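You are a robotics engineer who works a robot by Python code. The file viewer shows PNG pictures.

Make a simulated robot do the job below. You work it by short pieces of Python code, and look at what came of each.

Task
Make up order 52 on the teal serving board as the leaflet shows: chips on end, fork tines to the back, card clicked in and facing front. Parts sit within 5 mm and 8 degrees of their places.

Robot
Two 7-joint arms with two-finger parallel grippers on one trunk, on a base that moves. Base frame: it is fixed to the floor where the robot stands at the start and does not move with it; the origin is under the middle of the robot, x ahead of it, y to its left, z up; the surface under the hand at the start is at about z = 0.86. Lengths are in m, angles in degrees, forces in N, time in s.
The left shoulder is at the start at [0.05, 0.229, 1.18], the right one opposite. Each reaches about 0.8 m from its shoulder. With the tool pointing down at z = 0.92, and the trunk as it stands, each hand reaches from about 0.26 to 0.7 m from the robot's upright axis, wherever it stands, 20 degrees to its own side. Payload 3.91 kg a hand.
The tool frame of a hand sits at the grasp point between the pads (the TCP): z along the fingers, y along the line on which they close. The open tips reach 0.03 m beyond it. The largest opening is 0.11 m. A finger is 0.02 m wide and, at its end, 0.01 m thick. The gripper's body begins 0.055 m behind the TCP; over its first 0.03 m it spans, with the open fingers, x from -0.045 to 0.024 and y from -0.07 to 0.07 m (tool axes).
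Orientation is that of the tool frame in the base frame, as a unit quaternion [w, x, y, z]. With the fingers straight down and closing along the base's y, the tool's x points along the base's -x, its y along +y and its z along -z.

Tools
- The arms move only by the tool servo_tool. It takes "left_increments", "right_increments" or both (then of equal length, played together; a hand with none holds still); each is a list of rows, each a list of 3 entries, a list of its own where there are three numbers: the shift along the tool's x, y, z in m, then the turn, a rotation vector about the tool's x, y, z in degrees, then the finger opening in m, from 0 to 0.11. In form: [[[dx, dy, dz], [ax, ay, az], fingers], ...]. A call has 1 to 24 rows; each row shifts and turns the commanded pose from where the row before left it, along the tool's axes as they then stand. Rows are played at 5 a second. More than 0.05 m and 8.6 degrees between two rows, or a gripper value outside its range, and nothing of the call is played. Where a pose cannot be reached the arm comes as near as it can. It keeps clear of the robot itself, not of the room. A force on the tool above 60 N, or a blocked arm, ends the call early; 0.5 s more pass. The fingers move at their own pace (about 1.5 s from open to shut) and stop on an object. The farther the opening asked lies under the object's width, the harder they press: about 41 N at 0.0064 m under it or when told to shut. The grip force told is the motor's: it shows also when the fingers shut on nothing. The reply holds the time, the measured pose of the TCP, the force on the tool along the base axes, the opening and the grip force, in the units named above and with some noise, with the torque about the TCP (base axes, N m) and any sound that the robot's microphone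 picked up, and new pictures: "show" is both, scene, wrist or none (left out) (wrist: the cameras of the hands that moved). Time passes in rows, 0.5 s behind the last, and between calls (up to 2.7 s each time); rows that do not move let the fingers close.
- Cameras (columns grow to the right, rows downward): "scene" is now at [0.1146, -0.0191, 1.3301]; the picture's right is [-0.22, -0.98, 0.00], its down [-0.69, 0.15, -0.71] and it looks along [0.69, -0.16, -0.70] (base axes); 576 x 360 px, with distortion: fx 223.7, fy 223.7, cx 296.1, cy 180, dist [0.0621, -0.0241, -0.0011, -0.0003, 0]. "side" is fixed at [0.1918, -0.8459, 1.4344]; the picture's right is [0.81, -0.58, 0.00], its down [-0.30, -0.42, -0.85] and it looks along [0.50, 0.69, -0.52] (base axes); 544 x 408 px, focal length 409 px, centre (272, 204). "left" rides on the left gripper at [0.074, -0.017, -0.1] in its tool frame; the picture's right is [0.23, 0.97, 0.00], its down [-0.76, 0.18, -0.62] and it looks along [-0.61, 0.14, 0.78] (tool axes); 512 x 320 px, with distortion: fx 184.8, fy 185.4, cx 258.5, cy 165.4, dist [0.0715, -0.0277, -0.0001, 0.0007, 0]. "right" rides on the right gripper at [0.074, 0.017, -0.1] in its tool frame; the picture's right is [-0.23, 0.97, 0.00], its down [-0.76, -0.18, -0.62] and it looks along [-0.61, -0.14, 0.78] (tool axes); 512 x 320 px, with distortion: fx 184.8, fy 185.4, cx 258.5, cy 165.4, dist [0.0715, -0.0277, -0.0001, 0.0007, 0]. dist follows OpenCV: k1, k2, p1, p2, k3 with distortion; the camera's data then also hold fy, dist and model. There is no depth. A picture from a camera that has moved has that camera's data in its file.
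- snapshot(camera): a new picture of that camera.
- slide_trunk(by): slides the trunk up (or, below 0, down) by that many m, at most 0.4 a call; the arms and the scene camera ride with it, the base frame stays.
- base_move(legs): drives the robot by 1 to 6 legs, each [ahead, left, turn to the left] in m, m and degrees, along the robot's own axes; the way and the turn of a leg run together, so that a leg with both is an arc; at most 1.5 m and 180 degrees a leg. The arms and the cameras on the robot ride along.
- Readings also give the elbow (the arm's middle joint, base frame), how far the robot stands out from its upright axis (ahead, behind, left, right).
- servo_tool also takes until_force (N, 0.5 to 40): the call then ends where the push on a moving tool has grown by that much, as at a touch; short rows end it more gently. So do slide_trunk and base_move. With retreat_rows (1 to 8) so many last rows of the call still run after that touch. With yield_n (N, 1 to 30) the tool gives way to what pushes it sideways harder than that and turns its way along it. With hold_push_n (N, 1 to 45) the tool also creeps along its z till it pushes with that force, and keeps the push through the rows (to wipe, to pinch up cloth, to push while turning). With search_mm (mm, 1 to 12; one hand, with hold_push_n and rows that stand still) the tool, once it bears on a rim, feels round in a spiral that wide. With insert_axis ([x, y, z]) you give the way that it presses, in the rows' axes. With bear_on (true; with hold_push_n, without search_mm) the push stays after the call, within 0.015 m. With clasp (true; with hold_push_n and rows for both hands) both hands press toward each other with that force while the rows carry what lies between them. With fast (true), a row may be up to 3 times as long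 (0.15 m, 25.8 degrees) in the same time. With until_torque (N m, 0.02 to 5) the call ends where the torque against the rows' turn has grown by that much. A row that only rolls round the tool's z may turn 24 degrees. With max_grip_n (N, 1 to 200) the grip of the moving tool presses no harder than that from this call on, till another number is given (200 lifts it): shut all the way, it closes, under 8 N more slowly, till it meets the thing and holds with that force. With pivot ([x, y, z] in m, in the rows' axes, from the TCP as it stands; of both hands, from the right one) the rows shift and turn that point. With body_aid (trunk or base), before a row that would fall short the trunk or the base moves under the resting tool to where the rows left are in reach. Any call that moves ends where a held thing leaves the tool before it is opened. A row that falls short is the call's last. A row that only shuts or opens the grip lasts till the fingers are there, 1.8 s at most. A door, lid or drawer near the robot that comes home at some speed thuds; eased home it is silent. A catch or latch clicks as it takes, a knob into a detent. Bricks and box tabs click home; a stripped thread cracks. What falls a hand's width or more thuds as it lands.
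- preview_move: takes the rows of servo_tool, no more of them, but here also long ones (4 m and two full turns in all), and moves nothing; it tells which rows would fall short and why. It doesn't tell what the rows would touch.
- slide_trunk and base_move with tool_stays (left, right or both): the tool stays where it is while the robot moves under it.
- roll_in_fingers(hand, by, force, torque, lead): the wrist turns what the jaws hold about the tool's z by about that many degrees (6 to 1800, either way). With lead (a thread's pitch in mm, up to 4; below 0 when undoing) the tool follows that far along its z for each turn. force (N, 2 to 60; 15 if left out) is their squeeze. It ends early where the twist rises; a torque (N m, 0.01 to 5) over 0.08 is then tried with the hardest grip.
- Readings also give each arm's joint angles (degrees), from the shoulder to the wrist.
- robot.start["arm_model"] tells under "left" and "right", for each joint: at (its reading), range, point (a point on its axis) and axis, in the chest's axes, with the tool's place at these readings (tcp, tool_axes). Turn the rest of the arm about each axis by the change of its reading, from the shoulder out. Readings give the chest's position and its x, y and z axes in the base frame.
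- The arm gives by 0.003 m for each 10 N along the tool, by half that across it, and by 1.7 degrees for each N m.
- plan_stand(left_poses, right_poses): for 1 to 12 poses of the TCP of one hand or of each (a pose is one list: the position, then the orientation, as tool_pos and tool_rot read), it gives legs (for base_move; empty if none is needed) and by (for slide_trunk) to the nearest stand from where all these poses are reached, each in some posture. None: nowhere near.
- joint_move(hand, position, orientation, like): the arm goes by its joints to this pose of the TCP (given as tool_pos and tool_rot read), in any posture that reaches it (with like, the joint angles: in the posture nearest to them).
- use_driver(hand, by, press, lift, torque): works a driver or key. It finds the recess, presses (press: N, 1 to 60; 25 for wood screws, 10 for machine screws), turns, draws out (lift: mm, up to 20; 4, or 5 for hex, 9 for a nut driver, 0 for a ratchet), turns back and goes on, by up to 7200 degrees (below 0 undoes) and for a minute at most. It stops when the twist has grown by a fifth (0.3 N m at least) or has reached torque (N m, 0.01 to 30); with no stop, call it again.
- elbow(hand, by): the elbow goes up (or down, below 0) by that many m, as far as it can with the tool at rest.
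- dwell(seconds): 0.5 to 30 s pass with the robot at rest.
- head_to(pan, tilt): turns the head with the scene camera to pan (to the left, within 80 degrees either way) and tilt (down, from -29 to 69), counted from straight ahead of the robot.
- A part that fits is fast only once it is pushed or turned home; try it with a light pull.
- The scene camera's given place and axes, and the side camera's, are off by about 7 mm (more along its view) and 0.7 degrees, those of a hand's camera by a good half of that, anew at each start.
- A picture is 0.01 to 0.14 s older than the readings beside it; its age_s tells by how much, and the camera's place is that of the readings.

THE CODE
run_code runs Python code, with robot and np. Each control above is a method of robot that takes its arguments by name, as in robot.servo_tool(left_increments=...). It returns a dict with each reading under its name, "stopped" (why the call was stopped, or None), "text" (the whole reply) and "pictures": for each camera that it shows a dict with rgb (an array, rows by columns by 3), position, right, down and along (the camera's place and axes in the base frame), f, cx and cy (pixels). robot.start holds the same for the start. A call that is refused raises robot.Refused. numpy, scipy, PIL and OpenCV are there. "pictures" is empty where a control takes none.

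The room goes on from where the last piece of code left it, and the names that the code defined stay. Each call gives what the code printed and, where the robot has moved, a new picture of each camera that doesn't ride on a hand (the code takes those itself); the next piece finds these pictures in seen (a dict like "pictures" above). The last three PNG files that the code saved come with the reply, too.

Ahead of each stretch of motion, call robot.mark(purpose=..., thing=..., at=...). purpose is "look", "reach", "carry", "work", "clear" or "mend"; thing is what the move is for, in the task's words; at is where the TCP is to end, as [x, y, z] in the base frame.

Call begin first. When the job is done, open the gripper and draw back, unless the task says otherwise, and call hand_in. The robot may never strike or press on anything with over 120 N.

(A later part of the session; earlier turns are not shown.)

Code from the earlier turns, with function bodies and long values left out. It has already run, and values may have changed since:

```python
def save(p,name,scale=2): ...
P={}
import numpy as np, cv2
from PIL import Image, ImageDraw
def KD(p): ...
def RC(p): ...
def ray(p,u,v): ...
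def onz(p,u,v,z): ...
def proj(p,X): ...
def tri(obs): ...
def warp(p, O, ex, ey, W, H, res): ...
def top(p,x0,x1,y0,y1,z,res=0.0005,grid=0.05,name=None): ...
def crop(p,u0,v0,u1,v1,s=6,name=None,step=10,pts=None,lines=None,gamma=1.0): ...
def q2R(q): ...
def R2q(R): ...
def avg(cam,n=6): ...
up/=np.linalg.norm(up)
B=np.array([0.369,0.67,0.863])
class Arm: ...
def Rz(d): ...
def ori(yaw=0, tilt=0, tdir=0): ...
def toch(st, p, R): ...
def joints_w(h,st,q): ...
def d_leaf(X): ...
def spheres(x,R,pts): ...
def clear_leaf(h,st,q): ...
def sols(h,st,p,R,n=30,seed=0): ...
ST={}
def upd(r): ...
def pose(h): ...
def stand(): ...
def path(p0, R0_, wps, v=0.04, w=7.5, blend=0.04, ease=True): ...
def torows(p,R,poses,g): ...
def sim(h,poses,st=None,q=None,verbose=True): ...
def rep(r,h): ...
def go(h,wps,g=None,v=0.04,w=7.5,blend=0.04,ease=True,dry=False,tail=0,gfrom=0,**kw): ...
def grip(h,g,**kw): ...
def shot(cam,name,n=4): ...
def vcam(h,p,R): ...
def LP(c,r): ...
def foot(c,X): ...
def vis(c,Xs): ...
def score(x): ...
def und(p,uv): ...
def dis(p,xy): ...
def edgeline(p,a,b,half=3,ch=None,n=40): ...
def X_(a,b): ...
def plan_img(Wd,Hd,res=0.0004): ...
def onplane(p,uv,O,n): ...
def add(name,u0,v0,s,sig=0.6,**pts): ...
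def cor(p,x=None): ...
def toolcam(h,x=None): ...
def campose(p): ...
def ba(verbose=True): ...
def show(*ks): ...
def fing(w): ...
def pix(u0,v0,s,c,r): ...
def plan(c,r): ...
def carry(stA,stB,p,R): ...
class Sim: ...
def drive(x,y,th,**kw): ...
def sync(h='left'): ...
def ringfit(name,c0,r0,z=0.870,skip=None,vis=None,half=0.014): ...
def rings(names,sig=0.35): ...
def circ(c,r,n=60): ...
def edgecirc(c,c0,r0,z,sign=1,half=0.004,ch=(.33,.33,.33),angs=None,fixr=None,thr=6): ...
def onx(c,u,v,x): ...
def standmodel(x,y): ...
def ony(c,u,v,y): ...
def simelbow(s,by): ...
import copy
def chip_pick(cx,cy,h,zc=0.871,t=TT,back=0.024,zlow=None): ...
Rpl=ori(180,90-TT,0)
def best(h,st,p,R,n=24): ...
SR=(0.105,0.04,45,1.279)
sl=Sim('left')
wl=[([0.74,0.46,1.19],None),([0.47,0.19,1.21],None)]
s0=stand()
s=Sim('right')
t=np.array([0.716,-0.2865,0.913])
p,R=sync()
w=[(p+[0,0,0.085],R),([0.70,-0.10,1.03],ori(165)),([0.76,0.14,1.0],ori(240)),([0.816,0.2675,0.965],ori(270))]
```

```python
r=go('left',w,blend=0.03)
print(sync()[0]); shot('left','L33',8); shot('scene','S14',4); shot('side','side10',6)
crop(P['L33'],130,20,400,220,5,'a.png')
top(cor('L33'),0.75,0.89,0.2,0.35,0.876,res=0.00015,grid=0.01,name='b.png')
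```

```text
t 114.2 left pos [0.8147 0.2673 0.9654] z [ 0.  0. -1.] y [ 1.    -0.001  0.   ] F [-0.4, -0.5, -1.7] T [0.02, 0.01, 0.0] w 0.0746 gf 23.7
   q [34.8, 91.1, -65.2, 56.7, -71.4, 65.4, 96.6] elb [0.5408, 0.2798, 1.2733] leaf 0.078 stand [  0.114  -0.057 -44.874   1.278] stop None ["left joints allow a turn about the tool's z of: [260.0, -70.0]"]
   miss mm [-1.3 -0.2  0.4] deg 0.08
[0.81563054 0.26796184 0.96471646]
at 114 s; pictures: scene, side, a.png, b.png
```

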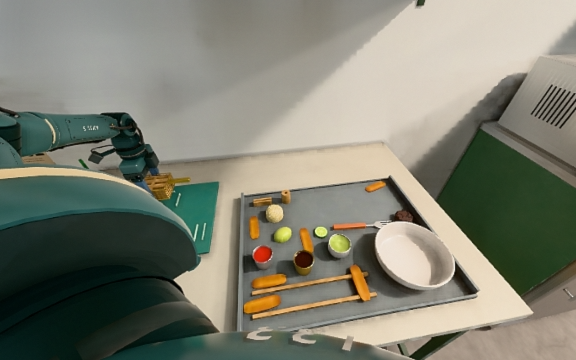

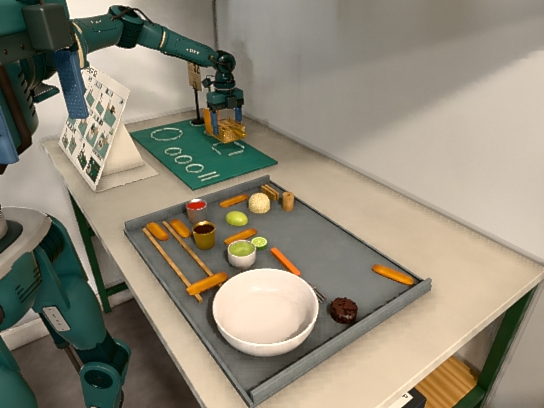

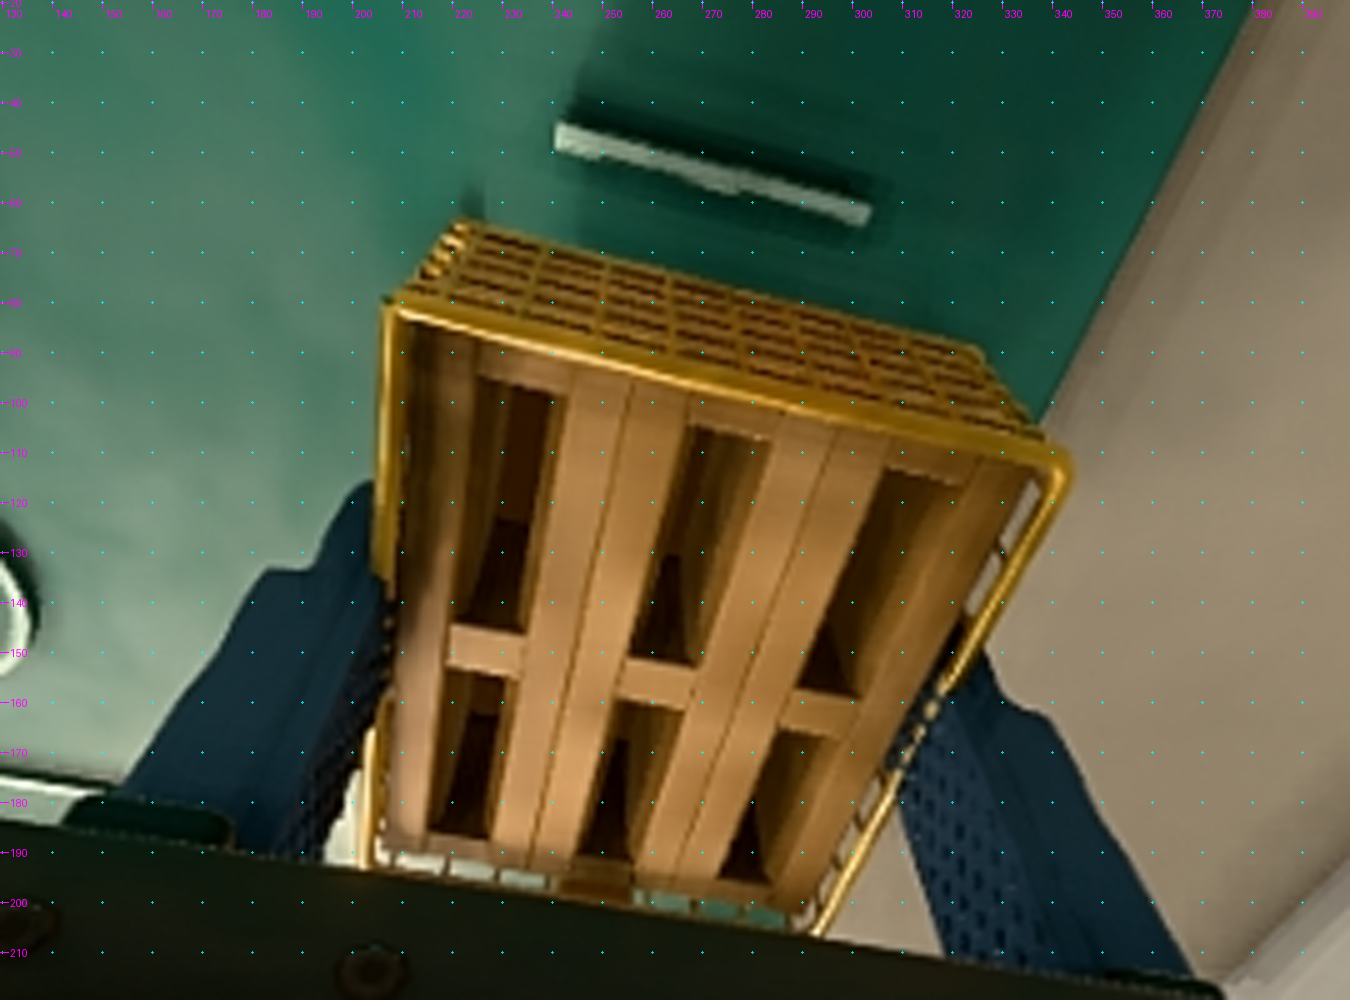

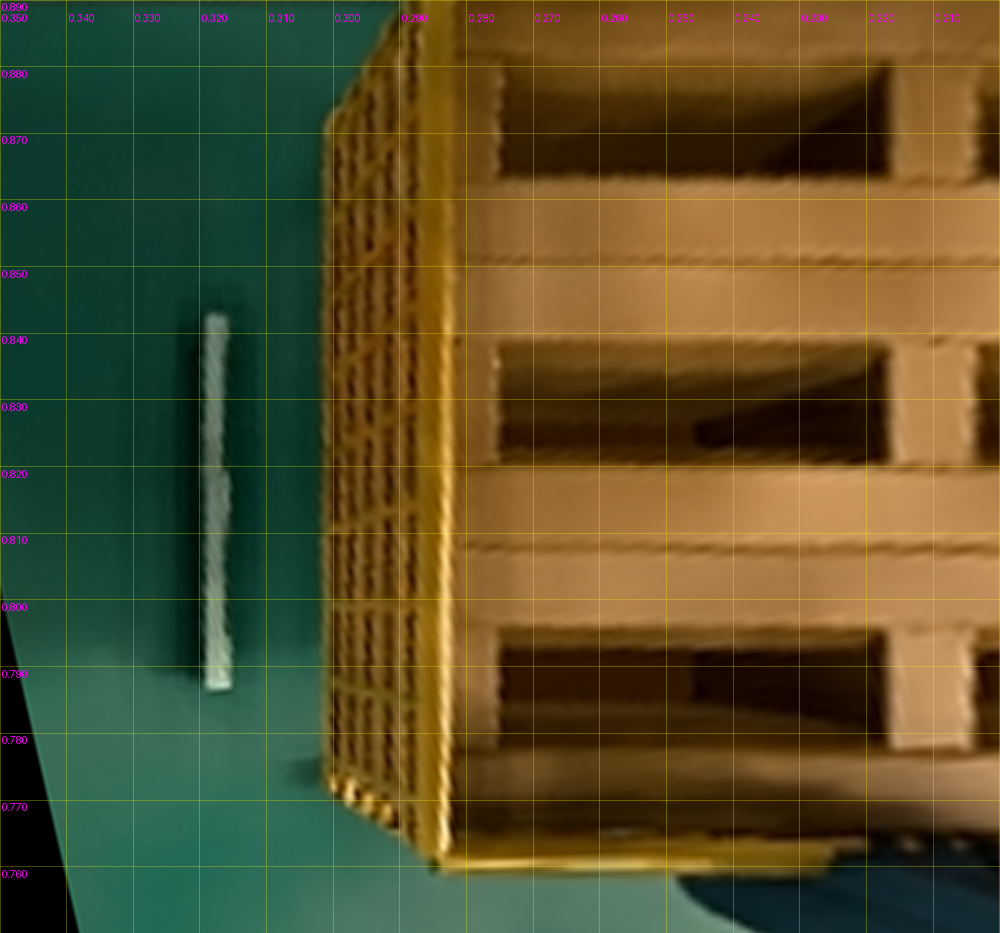

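```python
c=cor('L33'); p,R=campose('L33')
b=[onz(c,*pix(130,20,5,*u),p[2]-0.047) for u in ((459,219),(981,347))]; print(np.round(b,4),((b[0]+b[1])/2-p).round(4))
rm=[onz(c,*pix(130,20,5,*u),p[2]-0.002) for u in ((393,307),(1062,462),(370,862))]; print('rim',np.round(rm,4))
wl=[onz(c,*pix(130,20,5,*u),0.876) for u in ((556,148),(866,225))]; print('wall inner',np.round(wl,4))
dx=(wl[0][0]+wl[1][0])/2-(b[0][0]+b[1][0])/2
gap=(wl[0][1]+wl[1][1])/2-(b[0][1]+b[1][1])/2; print(dx,gap)
top(cor('L7'),0.75,0.89,0.2,0.35,0.876,res=0.00015,grid=0.01,name='b.png')
```

```text
[[0.7775 0.3105 0.9177]
 [0.8554 0.3106 0.9177]] [ 0.0008  0.0426 -0.047 ]
rim [[0.7776 0.3111 0.9627]
 [0.8515 0.311  0.9627]
 [0.7782 0.228  0.9627]]
wall inner [[0.7871 0.3156 0.876 ]
 [0.8429 0.3163 0.876 ]]
-0.001420501091613735 0.005375751657383132
at 114 s; pictures: b.png
```

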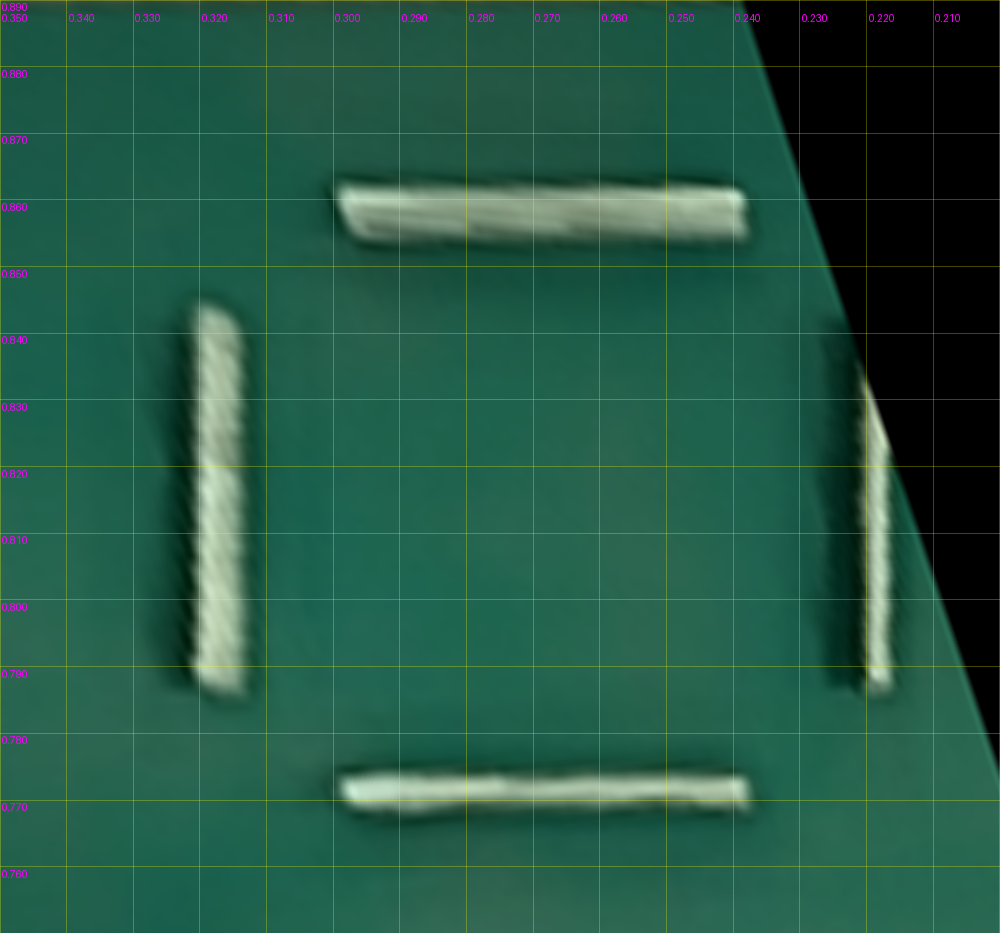

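```python
p,R=sync()
t=p+[-0.0006,0.0006,0]
r=go('left',[(np.r_[t[:2],0.94],R),(np.r_[t[:2],0.910],R)],v=0.008,until_force=4,blend=0.005)
print(sync()[0]); shot('left','L34',6)
crop(P['L34'],130,20,400,220,5,'a.png')
```

```text
t 116.9 left pos [0.8154 0.2692 0.9184] z [ 0.  0. -1.] y [ 1.    -0.001  0.   ] F [0.6, 0.6, -1.9] T [-0.02, 0.0, 0.01] w 0.0746 gf 23.7
   q [31.9, 85.8, -67.0, 51.2, -69.3, 60.9, 93.9] elb [0.5487, 0.2675, 1.2472] leaf 0.055 stand [  0.114  -0.057 -44.87    1.278] stop stopped in row 9 (left hand): the force on the tool changed by as much as was asked; the commanded pose now lies on the row's line, as far along as the tool got ["left joints allow a turn about the tool's z of: [260.0, -70.0]", "stopped in row 9 (left hand): the force on the tool changed by as much as was asked; the commanded pose now lies on the row's line, as far along as the tool got"]
   miss mm [0.4 0.6 8.4] deg 0.11
[0.81468009 0.26725814 0.91684464]
at 117 s; pictures: scene, side, a.png
```

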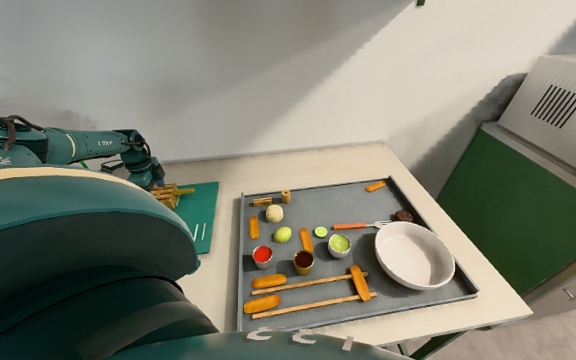

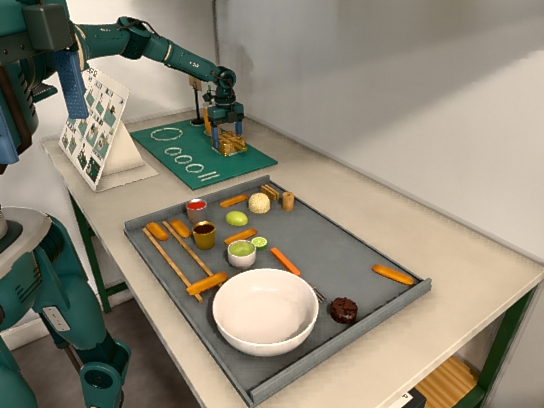

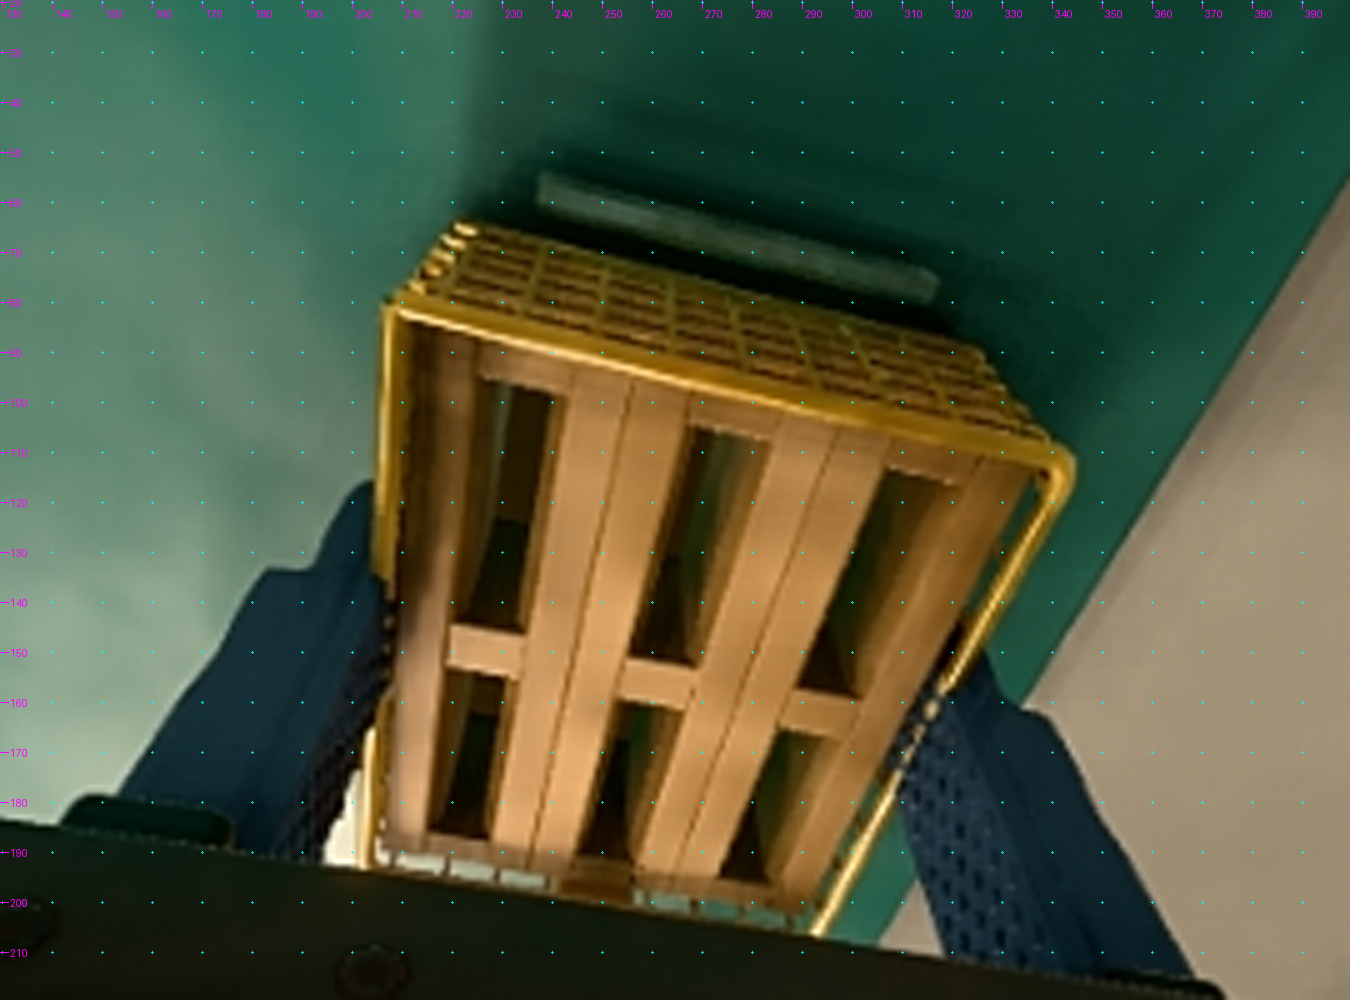

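```python
p,R=sync()
robot.mark(purpose="clear", thing="basket", at=(p+[0,0,0.07]).tolist())
r=grip('left',0.094)
r=go('left',[(p+[0,0,0.065],None)],v=0.03)
print(sync()[0]); shot('left','L35',8)
top(cor('L35'),0.765,0.865,0.21,0.33,0.911,res=0.0001,grid=0.01,name='b.png')
def best2(h,st,p,R,n=12):
    S=[(m,clear_leaf(h,st,q),q) for m,q in sols(h,st,p,R,n=n)]
    S=[t for t in S if t[1]>0.03 and t[2][5]<0]
    return max(S,key=lambda t:t[0]) if S else None
keys=dict(F=([0.775,0.248,0.965],Rpl),B=([0.825,0.288,0.965],Rpl),c3=chip_pick(0.444,-0.287,180),c4=chip_pick(0.58,-0.18,180),c5=chip_pick(0.652,-0.034,180),c6=chip_pick(0.765,-0.475,-70),c2a=chip_pick(0.485,-0.065,90),c2b=chip_pick(0.485,-0.065,-90),c2v=([0.485,-0.065,0.9],ori(0)),rail=chip_pick(0.436,-0.2,180))
for st in [(0.105,0.12,20),(0.105,0.09,30),(0.105,0.04,35),(0.105,0.1,35),(0.105,0.0,45),(0.105,0.06,45)]:
    print(st,end=': ')
    for k,(p,R) in keys.items():
        b=best2('right',(*st,1.279),p,R); print(k,None if b is None else '%d'%b[0],end='  ')
    print()
```

```text
t 118.0 left pos [0.8153 0.2691 0.9181] z [ 0.  0. -1.] y [ 1.    -0.001  0.   ] F [0.0, -0.6, -0.6] T [-0.04, -0.01, 0.01] w 0.0937 gf 0.1
   q [31.9, 85.7, -67.0, 51.1, -69.4, 60.9, 93.9] elb [0.5496, 0.2663, 1.247] leaf 0.055 stand [  0.114  -0.057 -44.87    1.278] stop None ["left joints allow a turn about the tool's z of: [260.0, -70.0]"]
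t 119.2 left pos [0.8159 0.2645 0.9827] z [ 0.  0. -1.] y [ 1.    -0.001  0.   ] F [0.0, -0.1, 0.7] T [-0.04, -0.03, 0.01] w 0.0937 gf 0.1
   q [34.8, 93.1, -63.3, 59.1, -72.3, 67.2, 98.0] elb [0.5347, 0.2831, 1.2821] leaf 0.086 stand [  0.114  -0.057 -44.87    1.278] stop None ["left joints allow a turn about the tool's z of: [270.0, -70.0]"]
   miss mm [ 1.2 -2.8  0.9] deg 0.00
[0.81499832 0.26179489 0.9839377 ]
(0.105, 0.12, 20): F 27  B 12  c3 9  c4 23  c5 5  c6 30  c2a 29  c2b 2  c2v 19  rail 24  
(0.105, 0.09, 30): F 36  B 25  c3 10  c4 25  c5 15  c6 48  c2a 24  c2b 1  c2v 13  rail 26  
(0.105, 0.04, 35): F 33  B 24  c3 17  c4 26  c5 21  c6 45  c2a 19  c2b 1  c2v 12  rail 33  
(0.105, 0.1, 35): F 39  B 36  c3 8  c4 23  c5 17  c6 48  c2a 24  c2b 2  c2v 11  rail 22  
(0.105, 0.0, 45): F 38  B 31  c3 19  c4 26  c5 22  c6 47  c2a 15  c2b 1  c2v 8  rail 29  
(0.105, 0.06, 45): F 36  B 43  c3 9  c4 20  c5 25  c6 47  c2a 20  c2b 1  c2v 7  rail 24
at 119 s; pictures: scene, side, b.png
```

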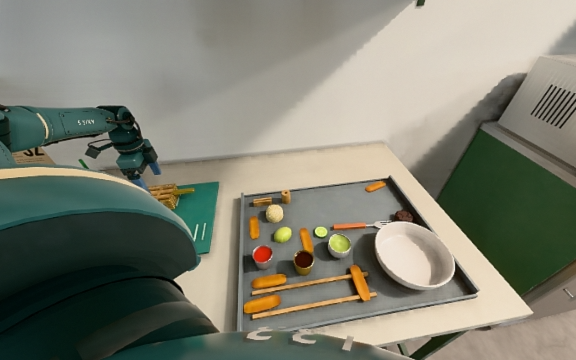

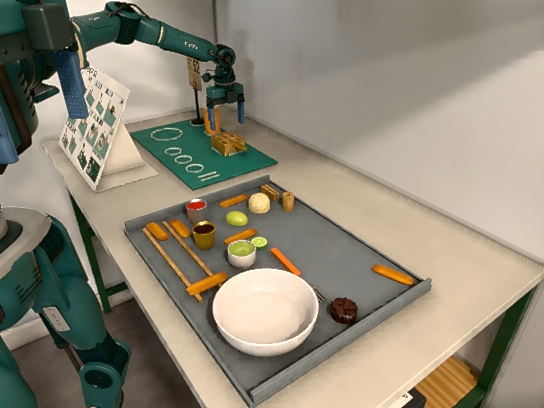

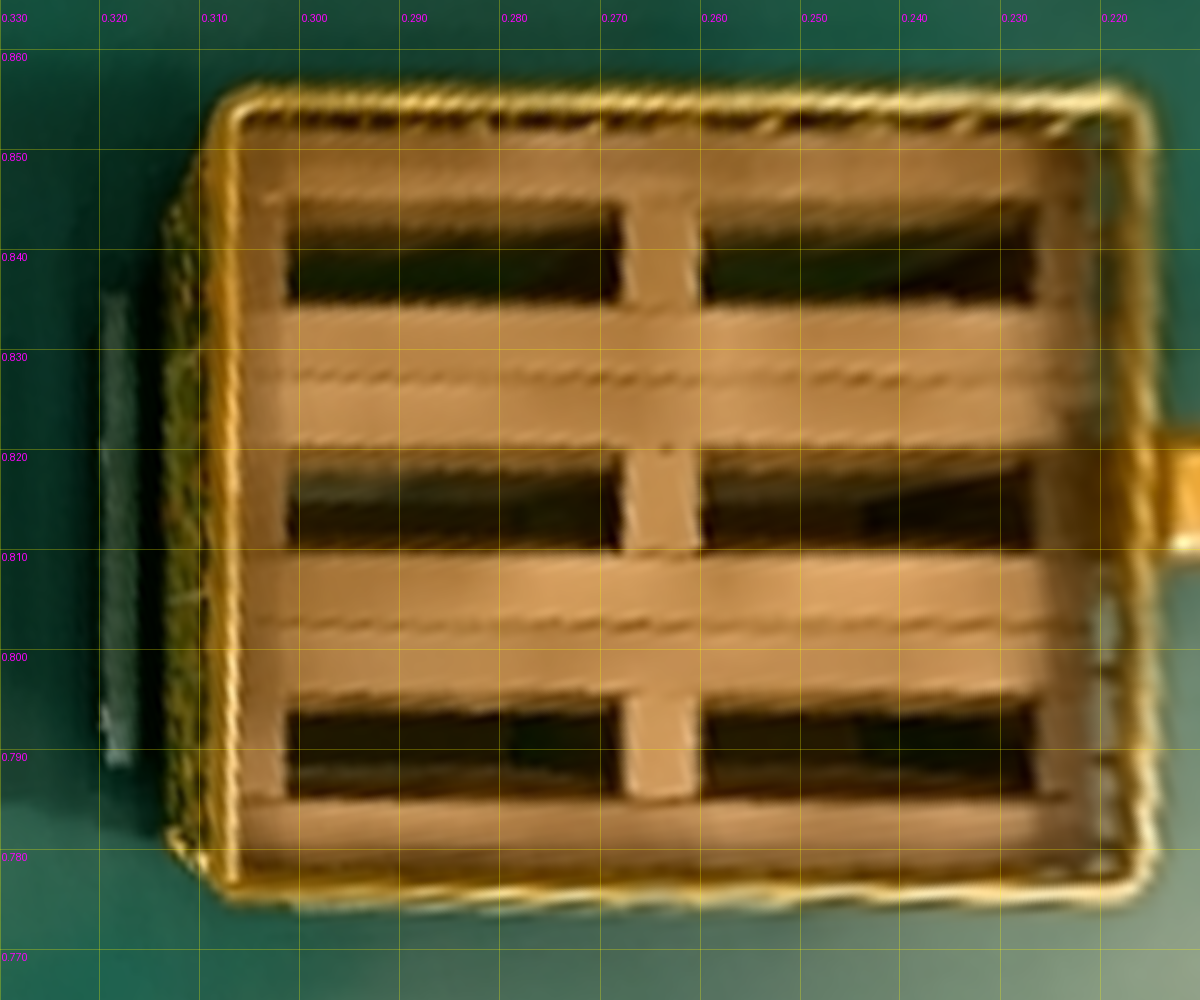

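```python
sync()
SR=(0.103,0.03,38,1.279)
s0=stand()
sl=Sim('left'); wl=[([0.78,0.2,1.10],ori(225)),([0.47,-0.16,1.19],ori(120))]; sl.go('park',wl)
for t in np.linspace(0,1,7):
    st=tuple(np.array(s0)*(1-t)+np.array(SR)*t); S=spheres(*joints_w('left',st,sl.q)); print('  y max %.3f leaf %.3f'%((S[:,1]+S[:,3]).max(),clear_leaf('left',st,sl.q)),end='')
print()
SL=[(0.8398,0.288),(0.8398,0.247),(0.815,0.288),(0.815,0.247),(0.7905,0.288),(0.7905,0.247)]
chips=[('c3',(0.444,-0.287,180)),('c4',(0.58,-0.18,180)),('c5',(0.652,-0.034,180)),('c6',(0.765,-0.475,-70)),('c2',(0.485,-0.065,90)),('c1',(0.435,-0.047,92))]
def placep(sx,sy,z=0.965): return np.array([sx-0.017,sy,z])
for eb in (0,-0.05):
  s=Sim('right'); s.drive(SR); first=True
  for (nm,cp),sl_ in zip(chips,SL):
    p,R=chip_pick(*cp); h=cp[2]
    if first:
        s.go(nm,[([0.5,-0.05,1.15],ori(90)),(p+[0,0,0.06],R),(p,R)]); first=False
        if eb: s.elbow(eb)
    else: s.go(nm,[([0.72,0.15,1.06],ori(180 if h==180 else 150,35,0)),(p+[0,0,0.1],R),(p,R)] if h>0 else [([0.72,0.15,1.06],ori(140,25,0)),([0.7,-0.1,1.06],ori(40)),(p+[0,0,0.1],R),(p,R)])
    s.go('   place',[(p+[0,0,0.1],R)]+([([0.68,-0.1,1.05],ori(40))] if h<0 else [])+[(placep(*sl_,1.03)+[-0.01,-0.02,0],Rpl),(placep(*sl_),Rpl)])
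```

```text
park           sim n 22 err 0.0001 marg 1 leaf 0.057 q [ 81.  48. -57. 129. -78. 114.  67.] elbow [0.62  0.068 1.255]
  y max 0.138 leaf 0.165  y max 0.270 leaf 0.079  y max 0.388 leaf 0.057  y max 0.486 leaf 0.070  y max 0.559 leaf 0.098  y max 0.604 leaf 0.154  y max 0.618 leaf 0.216
drive (0.103, 0.03, 38, 1.279) tcp [0.446 0.107 1.299] leaf 0.183
c3             sim n 23 err 0.0013 marg 1 leaf 0.182 q [  63.  102. -116.  103.  106.  -68. -154.] elbow [ 0.436 -0.39   1.292]
   place       sim n 22 err 0.0001 marg 19 leaf 0.069 q [ 71.   8. -96.  33.  26. -58. -87.] elbow [0.529 0.042 1.178]
c4             sim n 19 err 0.0001 marg 22 leaf 0.076 q [  58.   78.  -95.   79.  112.  -82. -150.] elbow [ 0.522 -0.314  1.234]
   place       sim n 18 err 0.0000 marg 21 leaf 0.096 q [ 71.  19. -95.  50.  23. -63. -83.] elbow [ 0.558 -0.012  1.18 ]
c5             sim n 18 err 0.0001 marg 14 leaf 0.082 q [  60.   52.  -82.   53.  106.  -94. -145.] elbow [ 0.568 -0.19   1.177]
   place       sim n 18 err 0.0000 marg 13 leaf 0.062 q [ 72.  11. -99.  44.  26. -64. -82.] elbow [0.54  0.027 1.183]
c6             sim n 40 err 0.0000 marg 19 leaf 0.068 q [ 43.  87. -91.  65.  65. -49. 110.] elbow [ 0.492 -0.349  1.253]
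   place       sim n 40 err 0.0000 marg 11 leaf 0.069 q [  73.   21. -100.   58.   25.  -68.  -78.] elbow [ 0.563 -0.019  1.189]
c2             sim n 20 err 0.0001 marg 5 leaf 0.069 q [  45.   99. -108.  125.   93.   -5.  -50.] elbow [ 0.452 -0.38   1.297]
   place       sim n 22 err 0.0002 marg 5 leaf 0.035 q [ 70.  14. -95.  52.  22. -70. -80.] elbow [0.543 0.015 1.175]
c1             sim n 20 err 0.0167 marg 1 leaf 0.050 q [  81.  103. -146.  132.   45.  -12.  -10.] elbow [ 0.425 -0.396  1.271]
   place       sim n 22 err 0.0182 marg 1 leaf 0.040 q [  88.   15. -132.   65.   44.  -63.  -60.] elbow [0.563 0.014 1.256]
drive (0.103, 0.03, 38, 1.279) tcp [0.446 0.107 1.299] leaf 0.183
c3             sim n 23 err 0.0013 marg 1 leaf 0.182 q [  63.  102. -116.  103.  106.  -68. -154.] elbow [ 0.436 -0.39   1.292]
elbow          [ 102.  112. -142.  103.   94.  -82. -152.] [ 0.387 -0.41   1.242]
   place       sim n 22 err 0.0001 marg 11 leaf 0.066 q [  78.    6. -121.   33.   47.  -54.  -80.] elbow [0.53  0.055 1.205]
c4             sim n 19 err 0.0001 marg 16 leaf 0.076 q [  86.   76. -131.   79.  121.  -76. -153.] elbow [ 0.537 -0.298  1.259]
   place       sim n 18 err 0.0000 marg 17 leaf 0.096 q [  83.   15. -125.   50.   43.  -57.  -71.] elbow [0.56  0.013 1.23 ]
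c5             sim n 18 err 0.0001 marg 22 leaf 0.082 q [  76.   50. -117.   53.  128.  -85. -150.] elbow [ 0.584 -0.171  1.22 ]
   place       sim n 18 err 0.0001 marg 15 leaf 0.056 q [  83.    6. -132.   44.   52.  -56.  -70.] elbow [0.536 0.054 1.23 ]
c6             sim n 40 err 0.0002 marg 1 leaf 0.063 q [  92.   85. -146.   65.   69.  -45.  112.] elbow [ 0.502 -0.34   1.264]
   place       sim n 40 err 0.0001 marg 4 leaf 0.069 q [  88.   14. -134.   58.   47.  -58.  -63.] elbow [0.56  0.02  1.253]
c2             sim n 20 err 0.0001 marg 1 leaf 0.069 q [  91.  108. -146.  125.   86.  -19.  -50.] elbow [ 0.399 -0.408  1.26 ]
   place       sim n 22 err 0.0001 marg 5 leaf 0.035 q [  83.    9. -125.   52.   44.  -63.  -68.] elbow [0.545 0.041 1.229]
c1             sim n 20 err 0.0167 marg 1 leaf 0.050 q [  82.  103. -146.  132.   45.  -12.  -10.] elbow [ 0.425 -0.396  1.271]
   place       sim n 22 err 0.0182 marg 1 leaf 0.040 q [  88.   15. -132.   65.   44.  -63.  -60.] elbow [0.563 0.014 1.256]
at 119 s; pictures: none, as the robot has not moved
```

```python
robot.mark(purpose="clear", thing="left hand, for the turn", at=[0.47,-0.16,1.19])
wl=[([0.78,0.2,1.10],ori(225)),([0.47,-0.16,1.185],ori(125,10,-40))]
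go('left',wl,g=0.07,dry=True)
r=go('left',wl,g=0.07,gfrom=2)
p3,R3=chip_pick(0.444,-0.287,180,zlow=0.874)
robot.mark(purpose="reach", thing="chip on the rails", at=p3.tolist())
r=drive(0.102,0.03,38)
r=upd(robot.head_to(pan=-38,tilt=42))
print(sync('right')[0]); shot('right','R4'); shot('scene','S15')
w=[([0.5,-0.05,1.15],ori(90)),(p3+[0,0,0.055],R3)]
go('right',w,g=0.045,dry=True)
crop(P['R4'],0,0,512,260,3,'a.png',step=20)
```

```text
sim n 21 err 0.0002 marg 1 leaf 0.059 q [ 79.  48. -55. 136. -86. 114.  74.] elbow [0.62  0.072 1.247]
every row is in reach
t 123.9 left pos [ 0.4726 -0.1556  1.1855] z [ 0.133 -0.112 -0.985] y [-0.815 -0.578 -0.044] F [0.0, 0.0, -0.3] T [-0.02, -0.04, 0.01] w 0.0698 gf 0.1
   q [85.4, 51.4, -61.7, 136.3, -84.2, 109.0, 73.4] elb [0.6212, 0.0867, 1.2701] leaf 0.162 stand [  0.115  -0.057 -44.87    1.277] stop None ["left joints allow a turn about the tool's z of: [240.0, -100.0]"]
   miss mm [2.6 4.4 0.5] deg 0.12
t 128.0 left pos [0.2366 0.3754 1.1859] z [ 0.128  0.119 -0.985] y [ 0.487 -0.872 -0.043] F [-0.6, 0.4, 0.1] T [0.01, -0.01, -0.02] w 0.0698 gf 0.0
   q [85.3, 51.4, -61.5, 136.3, -84.1, 108.9, 73.5] elb [0.0083, 0.5496, 1.2694] leaf 0.217 stand [1.0000e-01 2.8000e-02 3.8969e+01 1.2770e+00] stop None []
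   xyh [0.0997, 0.0272, 39.2] out [0.405, 0.295, 0.528, 0.486]
[0.44043556 0.11333139 1.29914376]
sim n 21 err 0.0009 marg 1 leaf 0.181 q [  66.  113. -108.  110.  105.  -79. -152.] elbow [ 0.394 -0.407  1.313]
every row is in reach
at 130 s; pictures: scene, side, a.png
```

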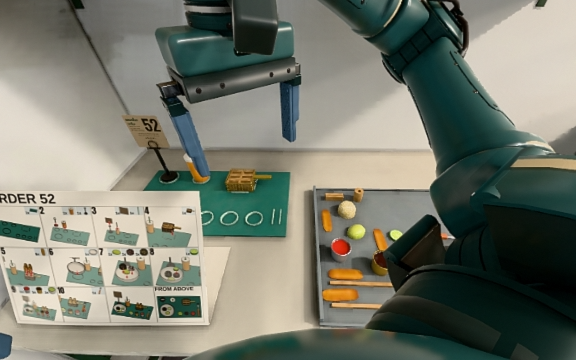

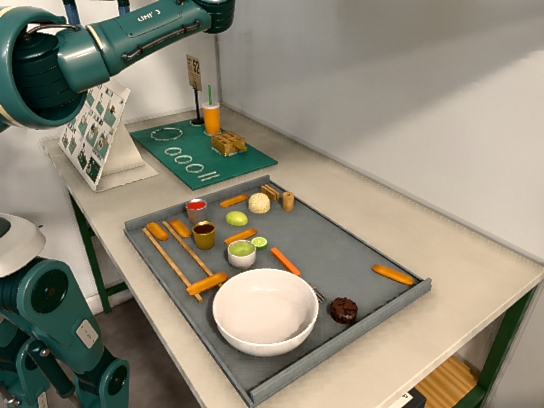

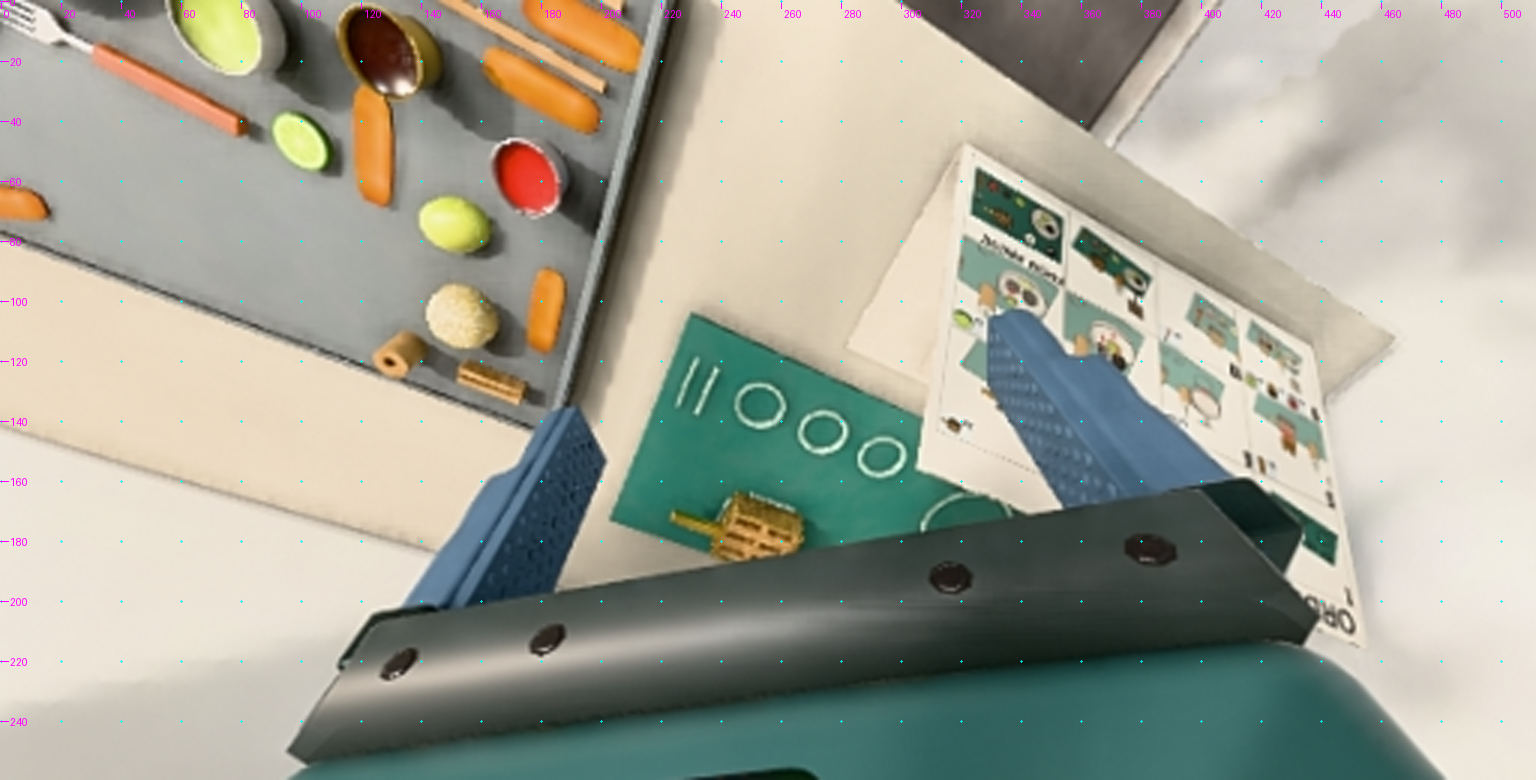

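```python
shot('scene','S15',12)
im=warp(cor('S15'),B+up*0.32,[0,-1,0],-up,int(0.44/0.0003),int(0.33/0.0003),0.0003); Image.fromarray(im).save('c.png')
r=go('right',w,g=0.045)
print(sync('right')[0]); shot('right','R5',8); shot('side','side11',6)
c=toolcam('right')
crop(P['R5'],190,40,340,220,7,'a.png',lines=[proj(c,l) for l in fing(ST['right_width']+0.001)],gamma=0.7)
crop(P['R4'],150,80,400,220,6,'b.png',lines=[proj(c,l) for l in fing(0.111)],gamma=0.7)
```

```text
t 134.5 right pos [ 0.479  -0.2852  0.9598] z [-0.576  0.001 -0.817] y [-0.002 -1.     0.001] F [0.1, -0.7, -0.4] T [0.03, 0.02, 0.0] w 0.0447 gf 0.1
   q [78.3, 114.2, -115.1, 109.5, 101.6, -84.8, -151.3] elb [0.3802, -0.4122, 1.292] leaf 0.396 stand [1.0000e-01 2.8000e-02 3.8985e+01 1.2760e+00] stop None ["right joints allow a turn about the tool's z of: [320.0, -20.0]"]
   miss mm [2.  1.8 0.5] deg 0.20
[ 0.47758816 -0.28640145  0.96012816]
at 134 s; pictures: scene, side, c.png, a.png, b.png
```

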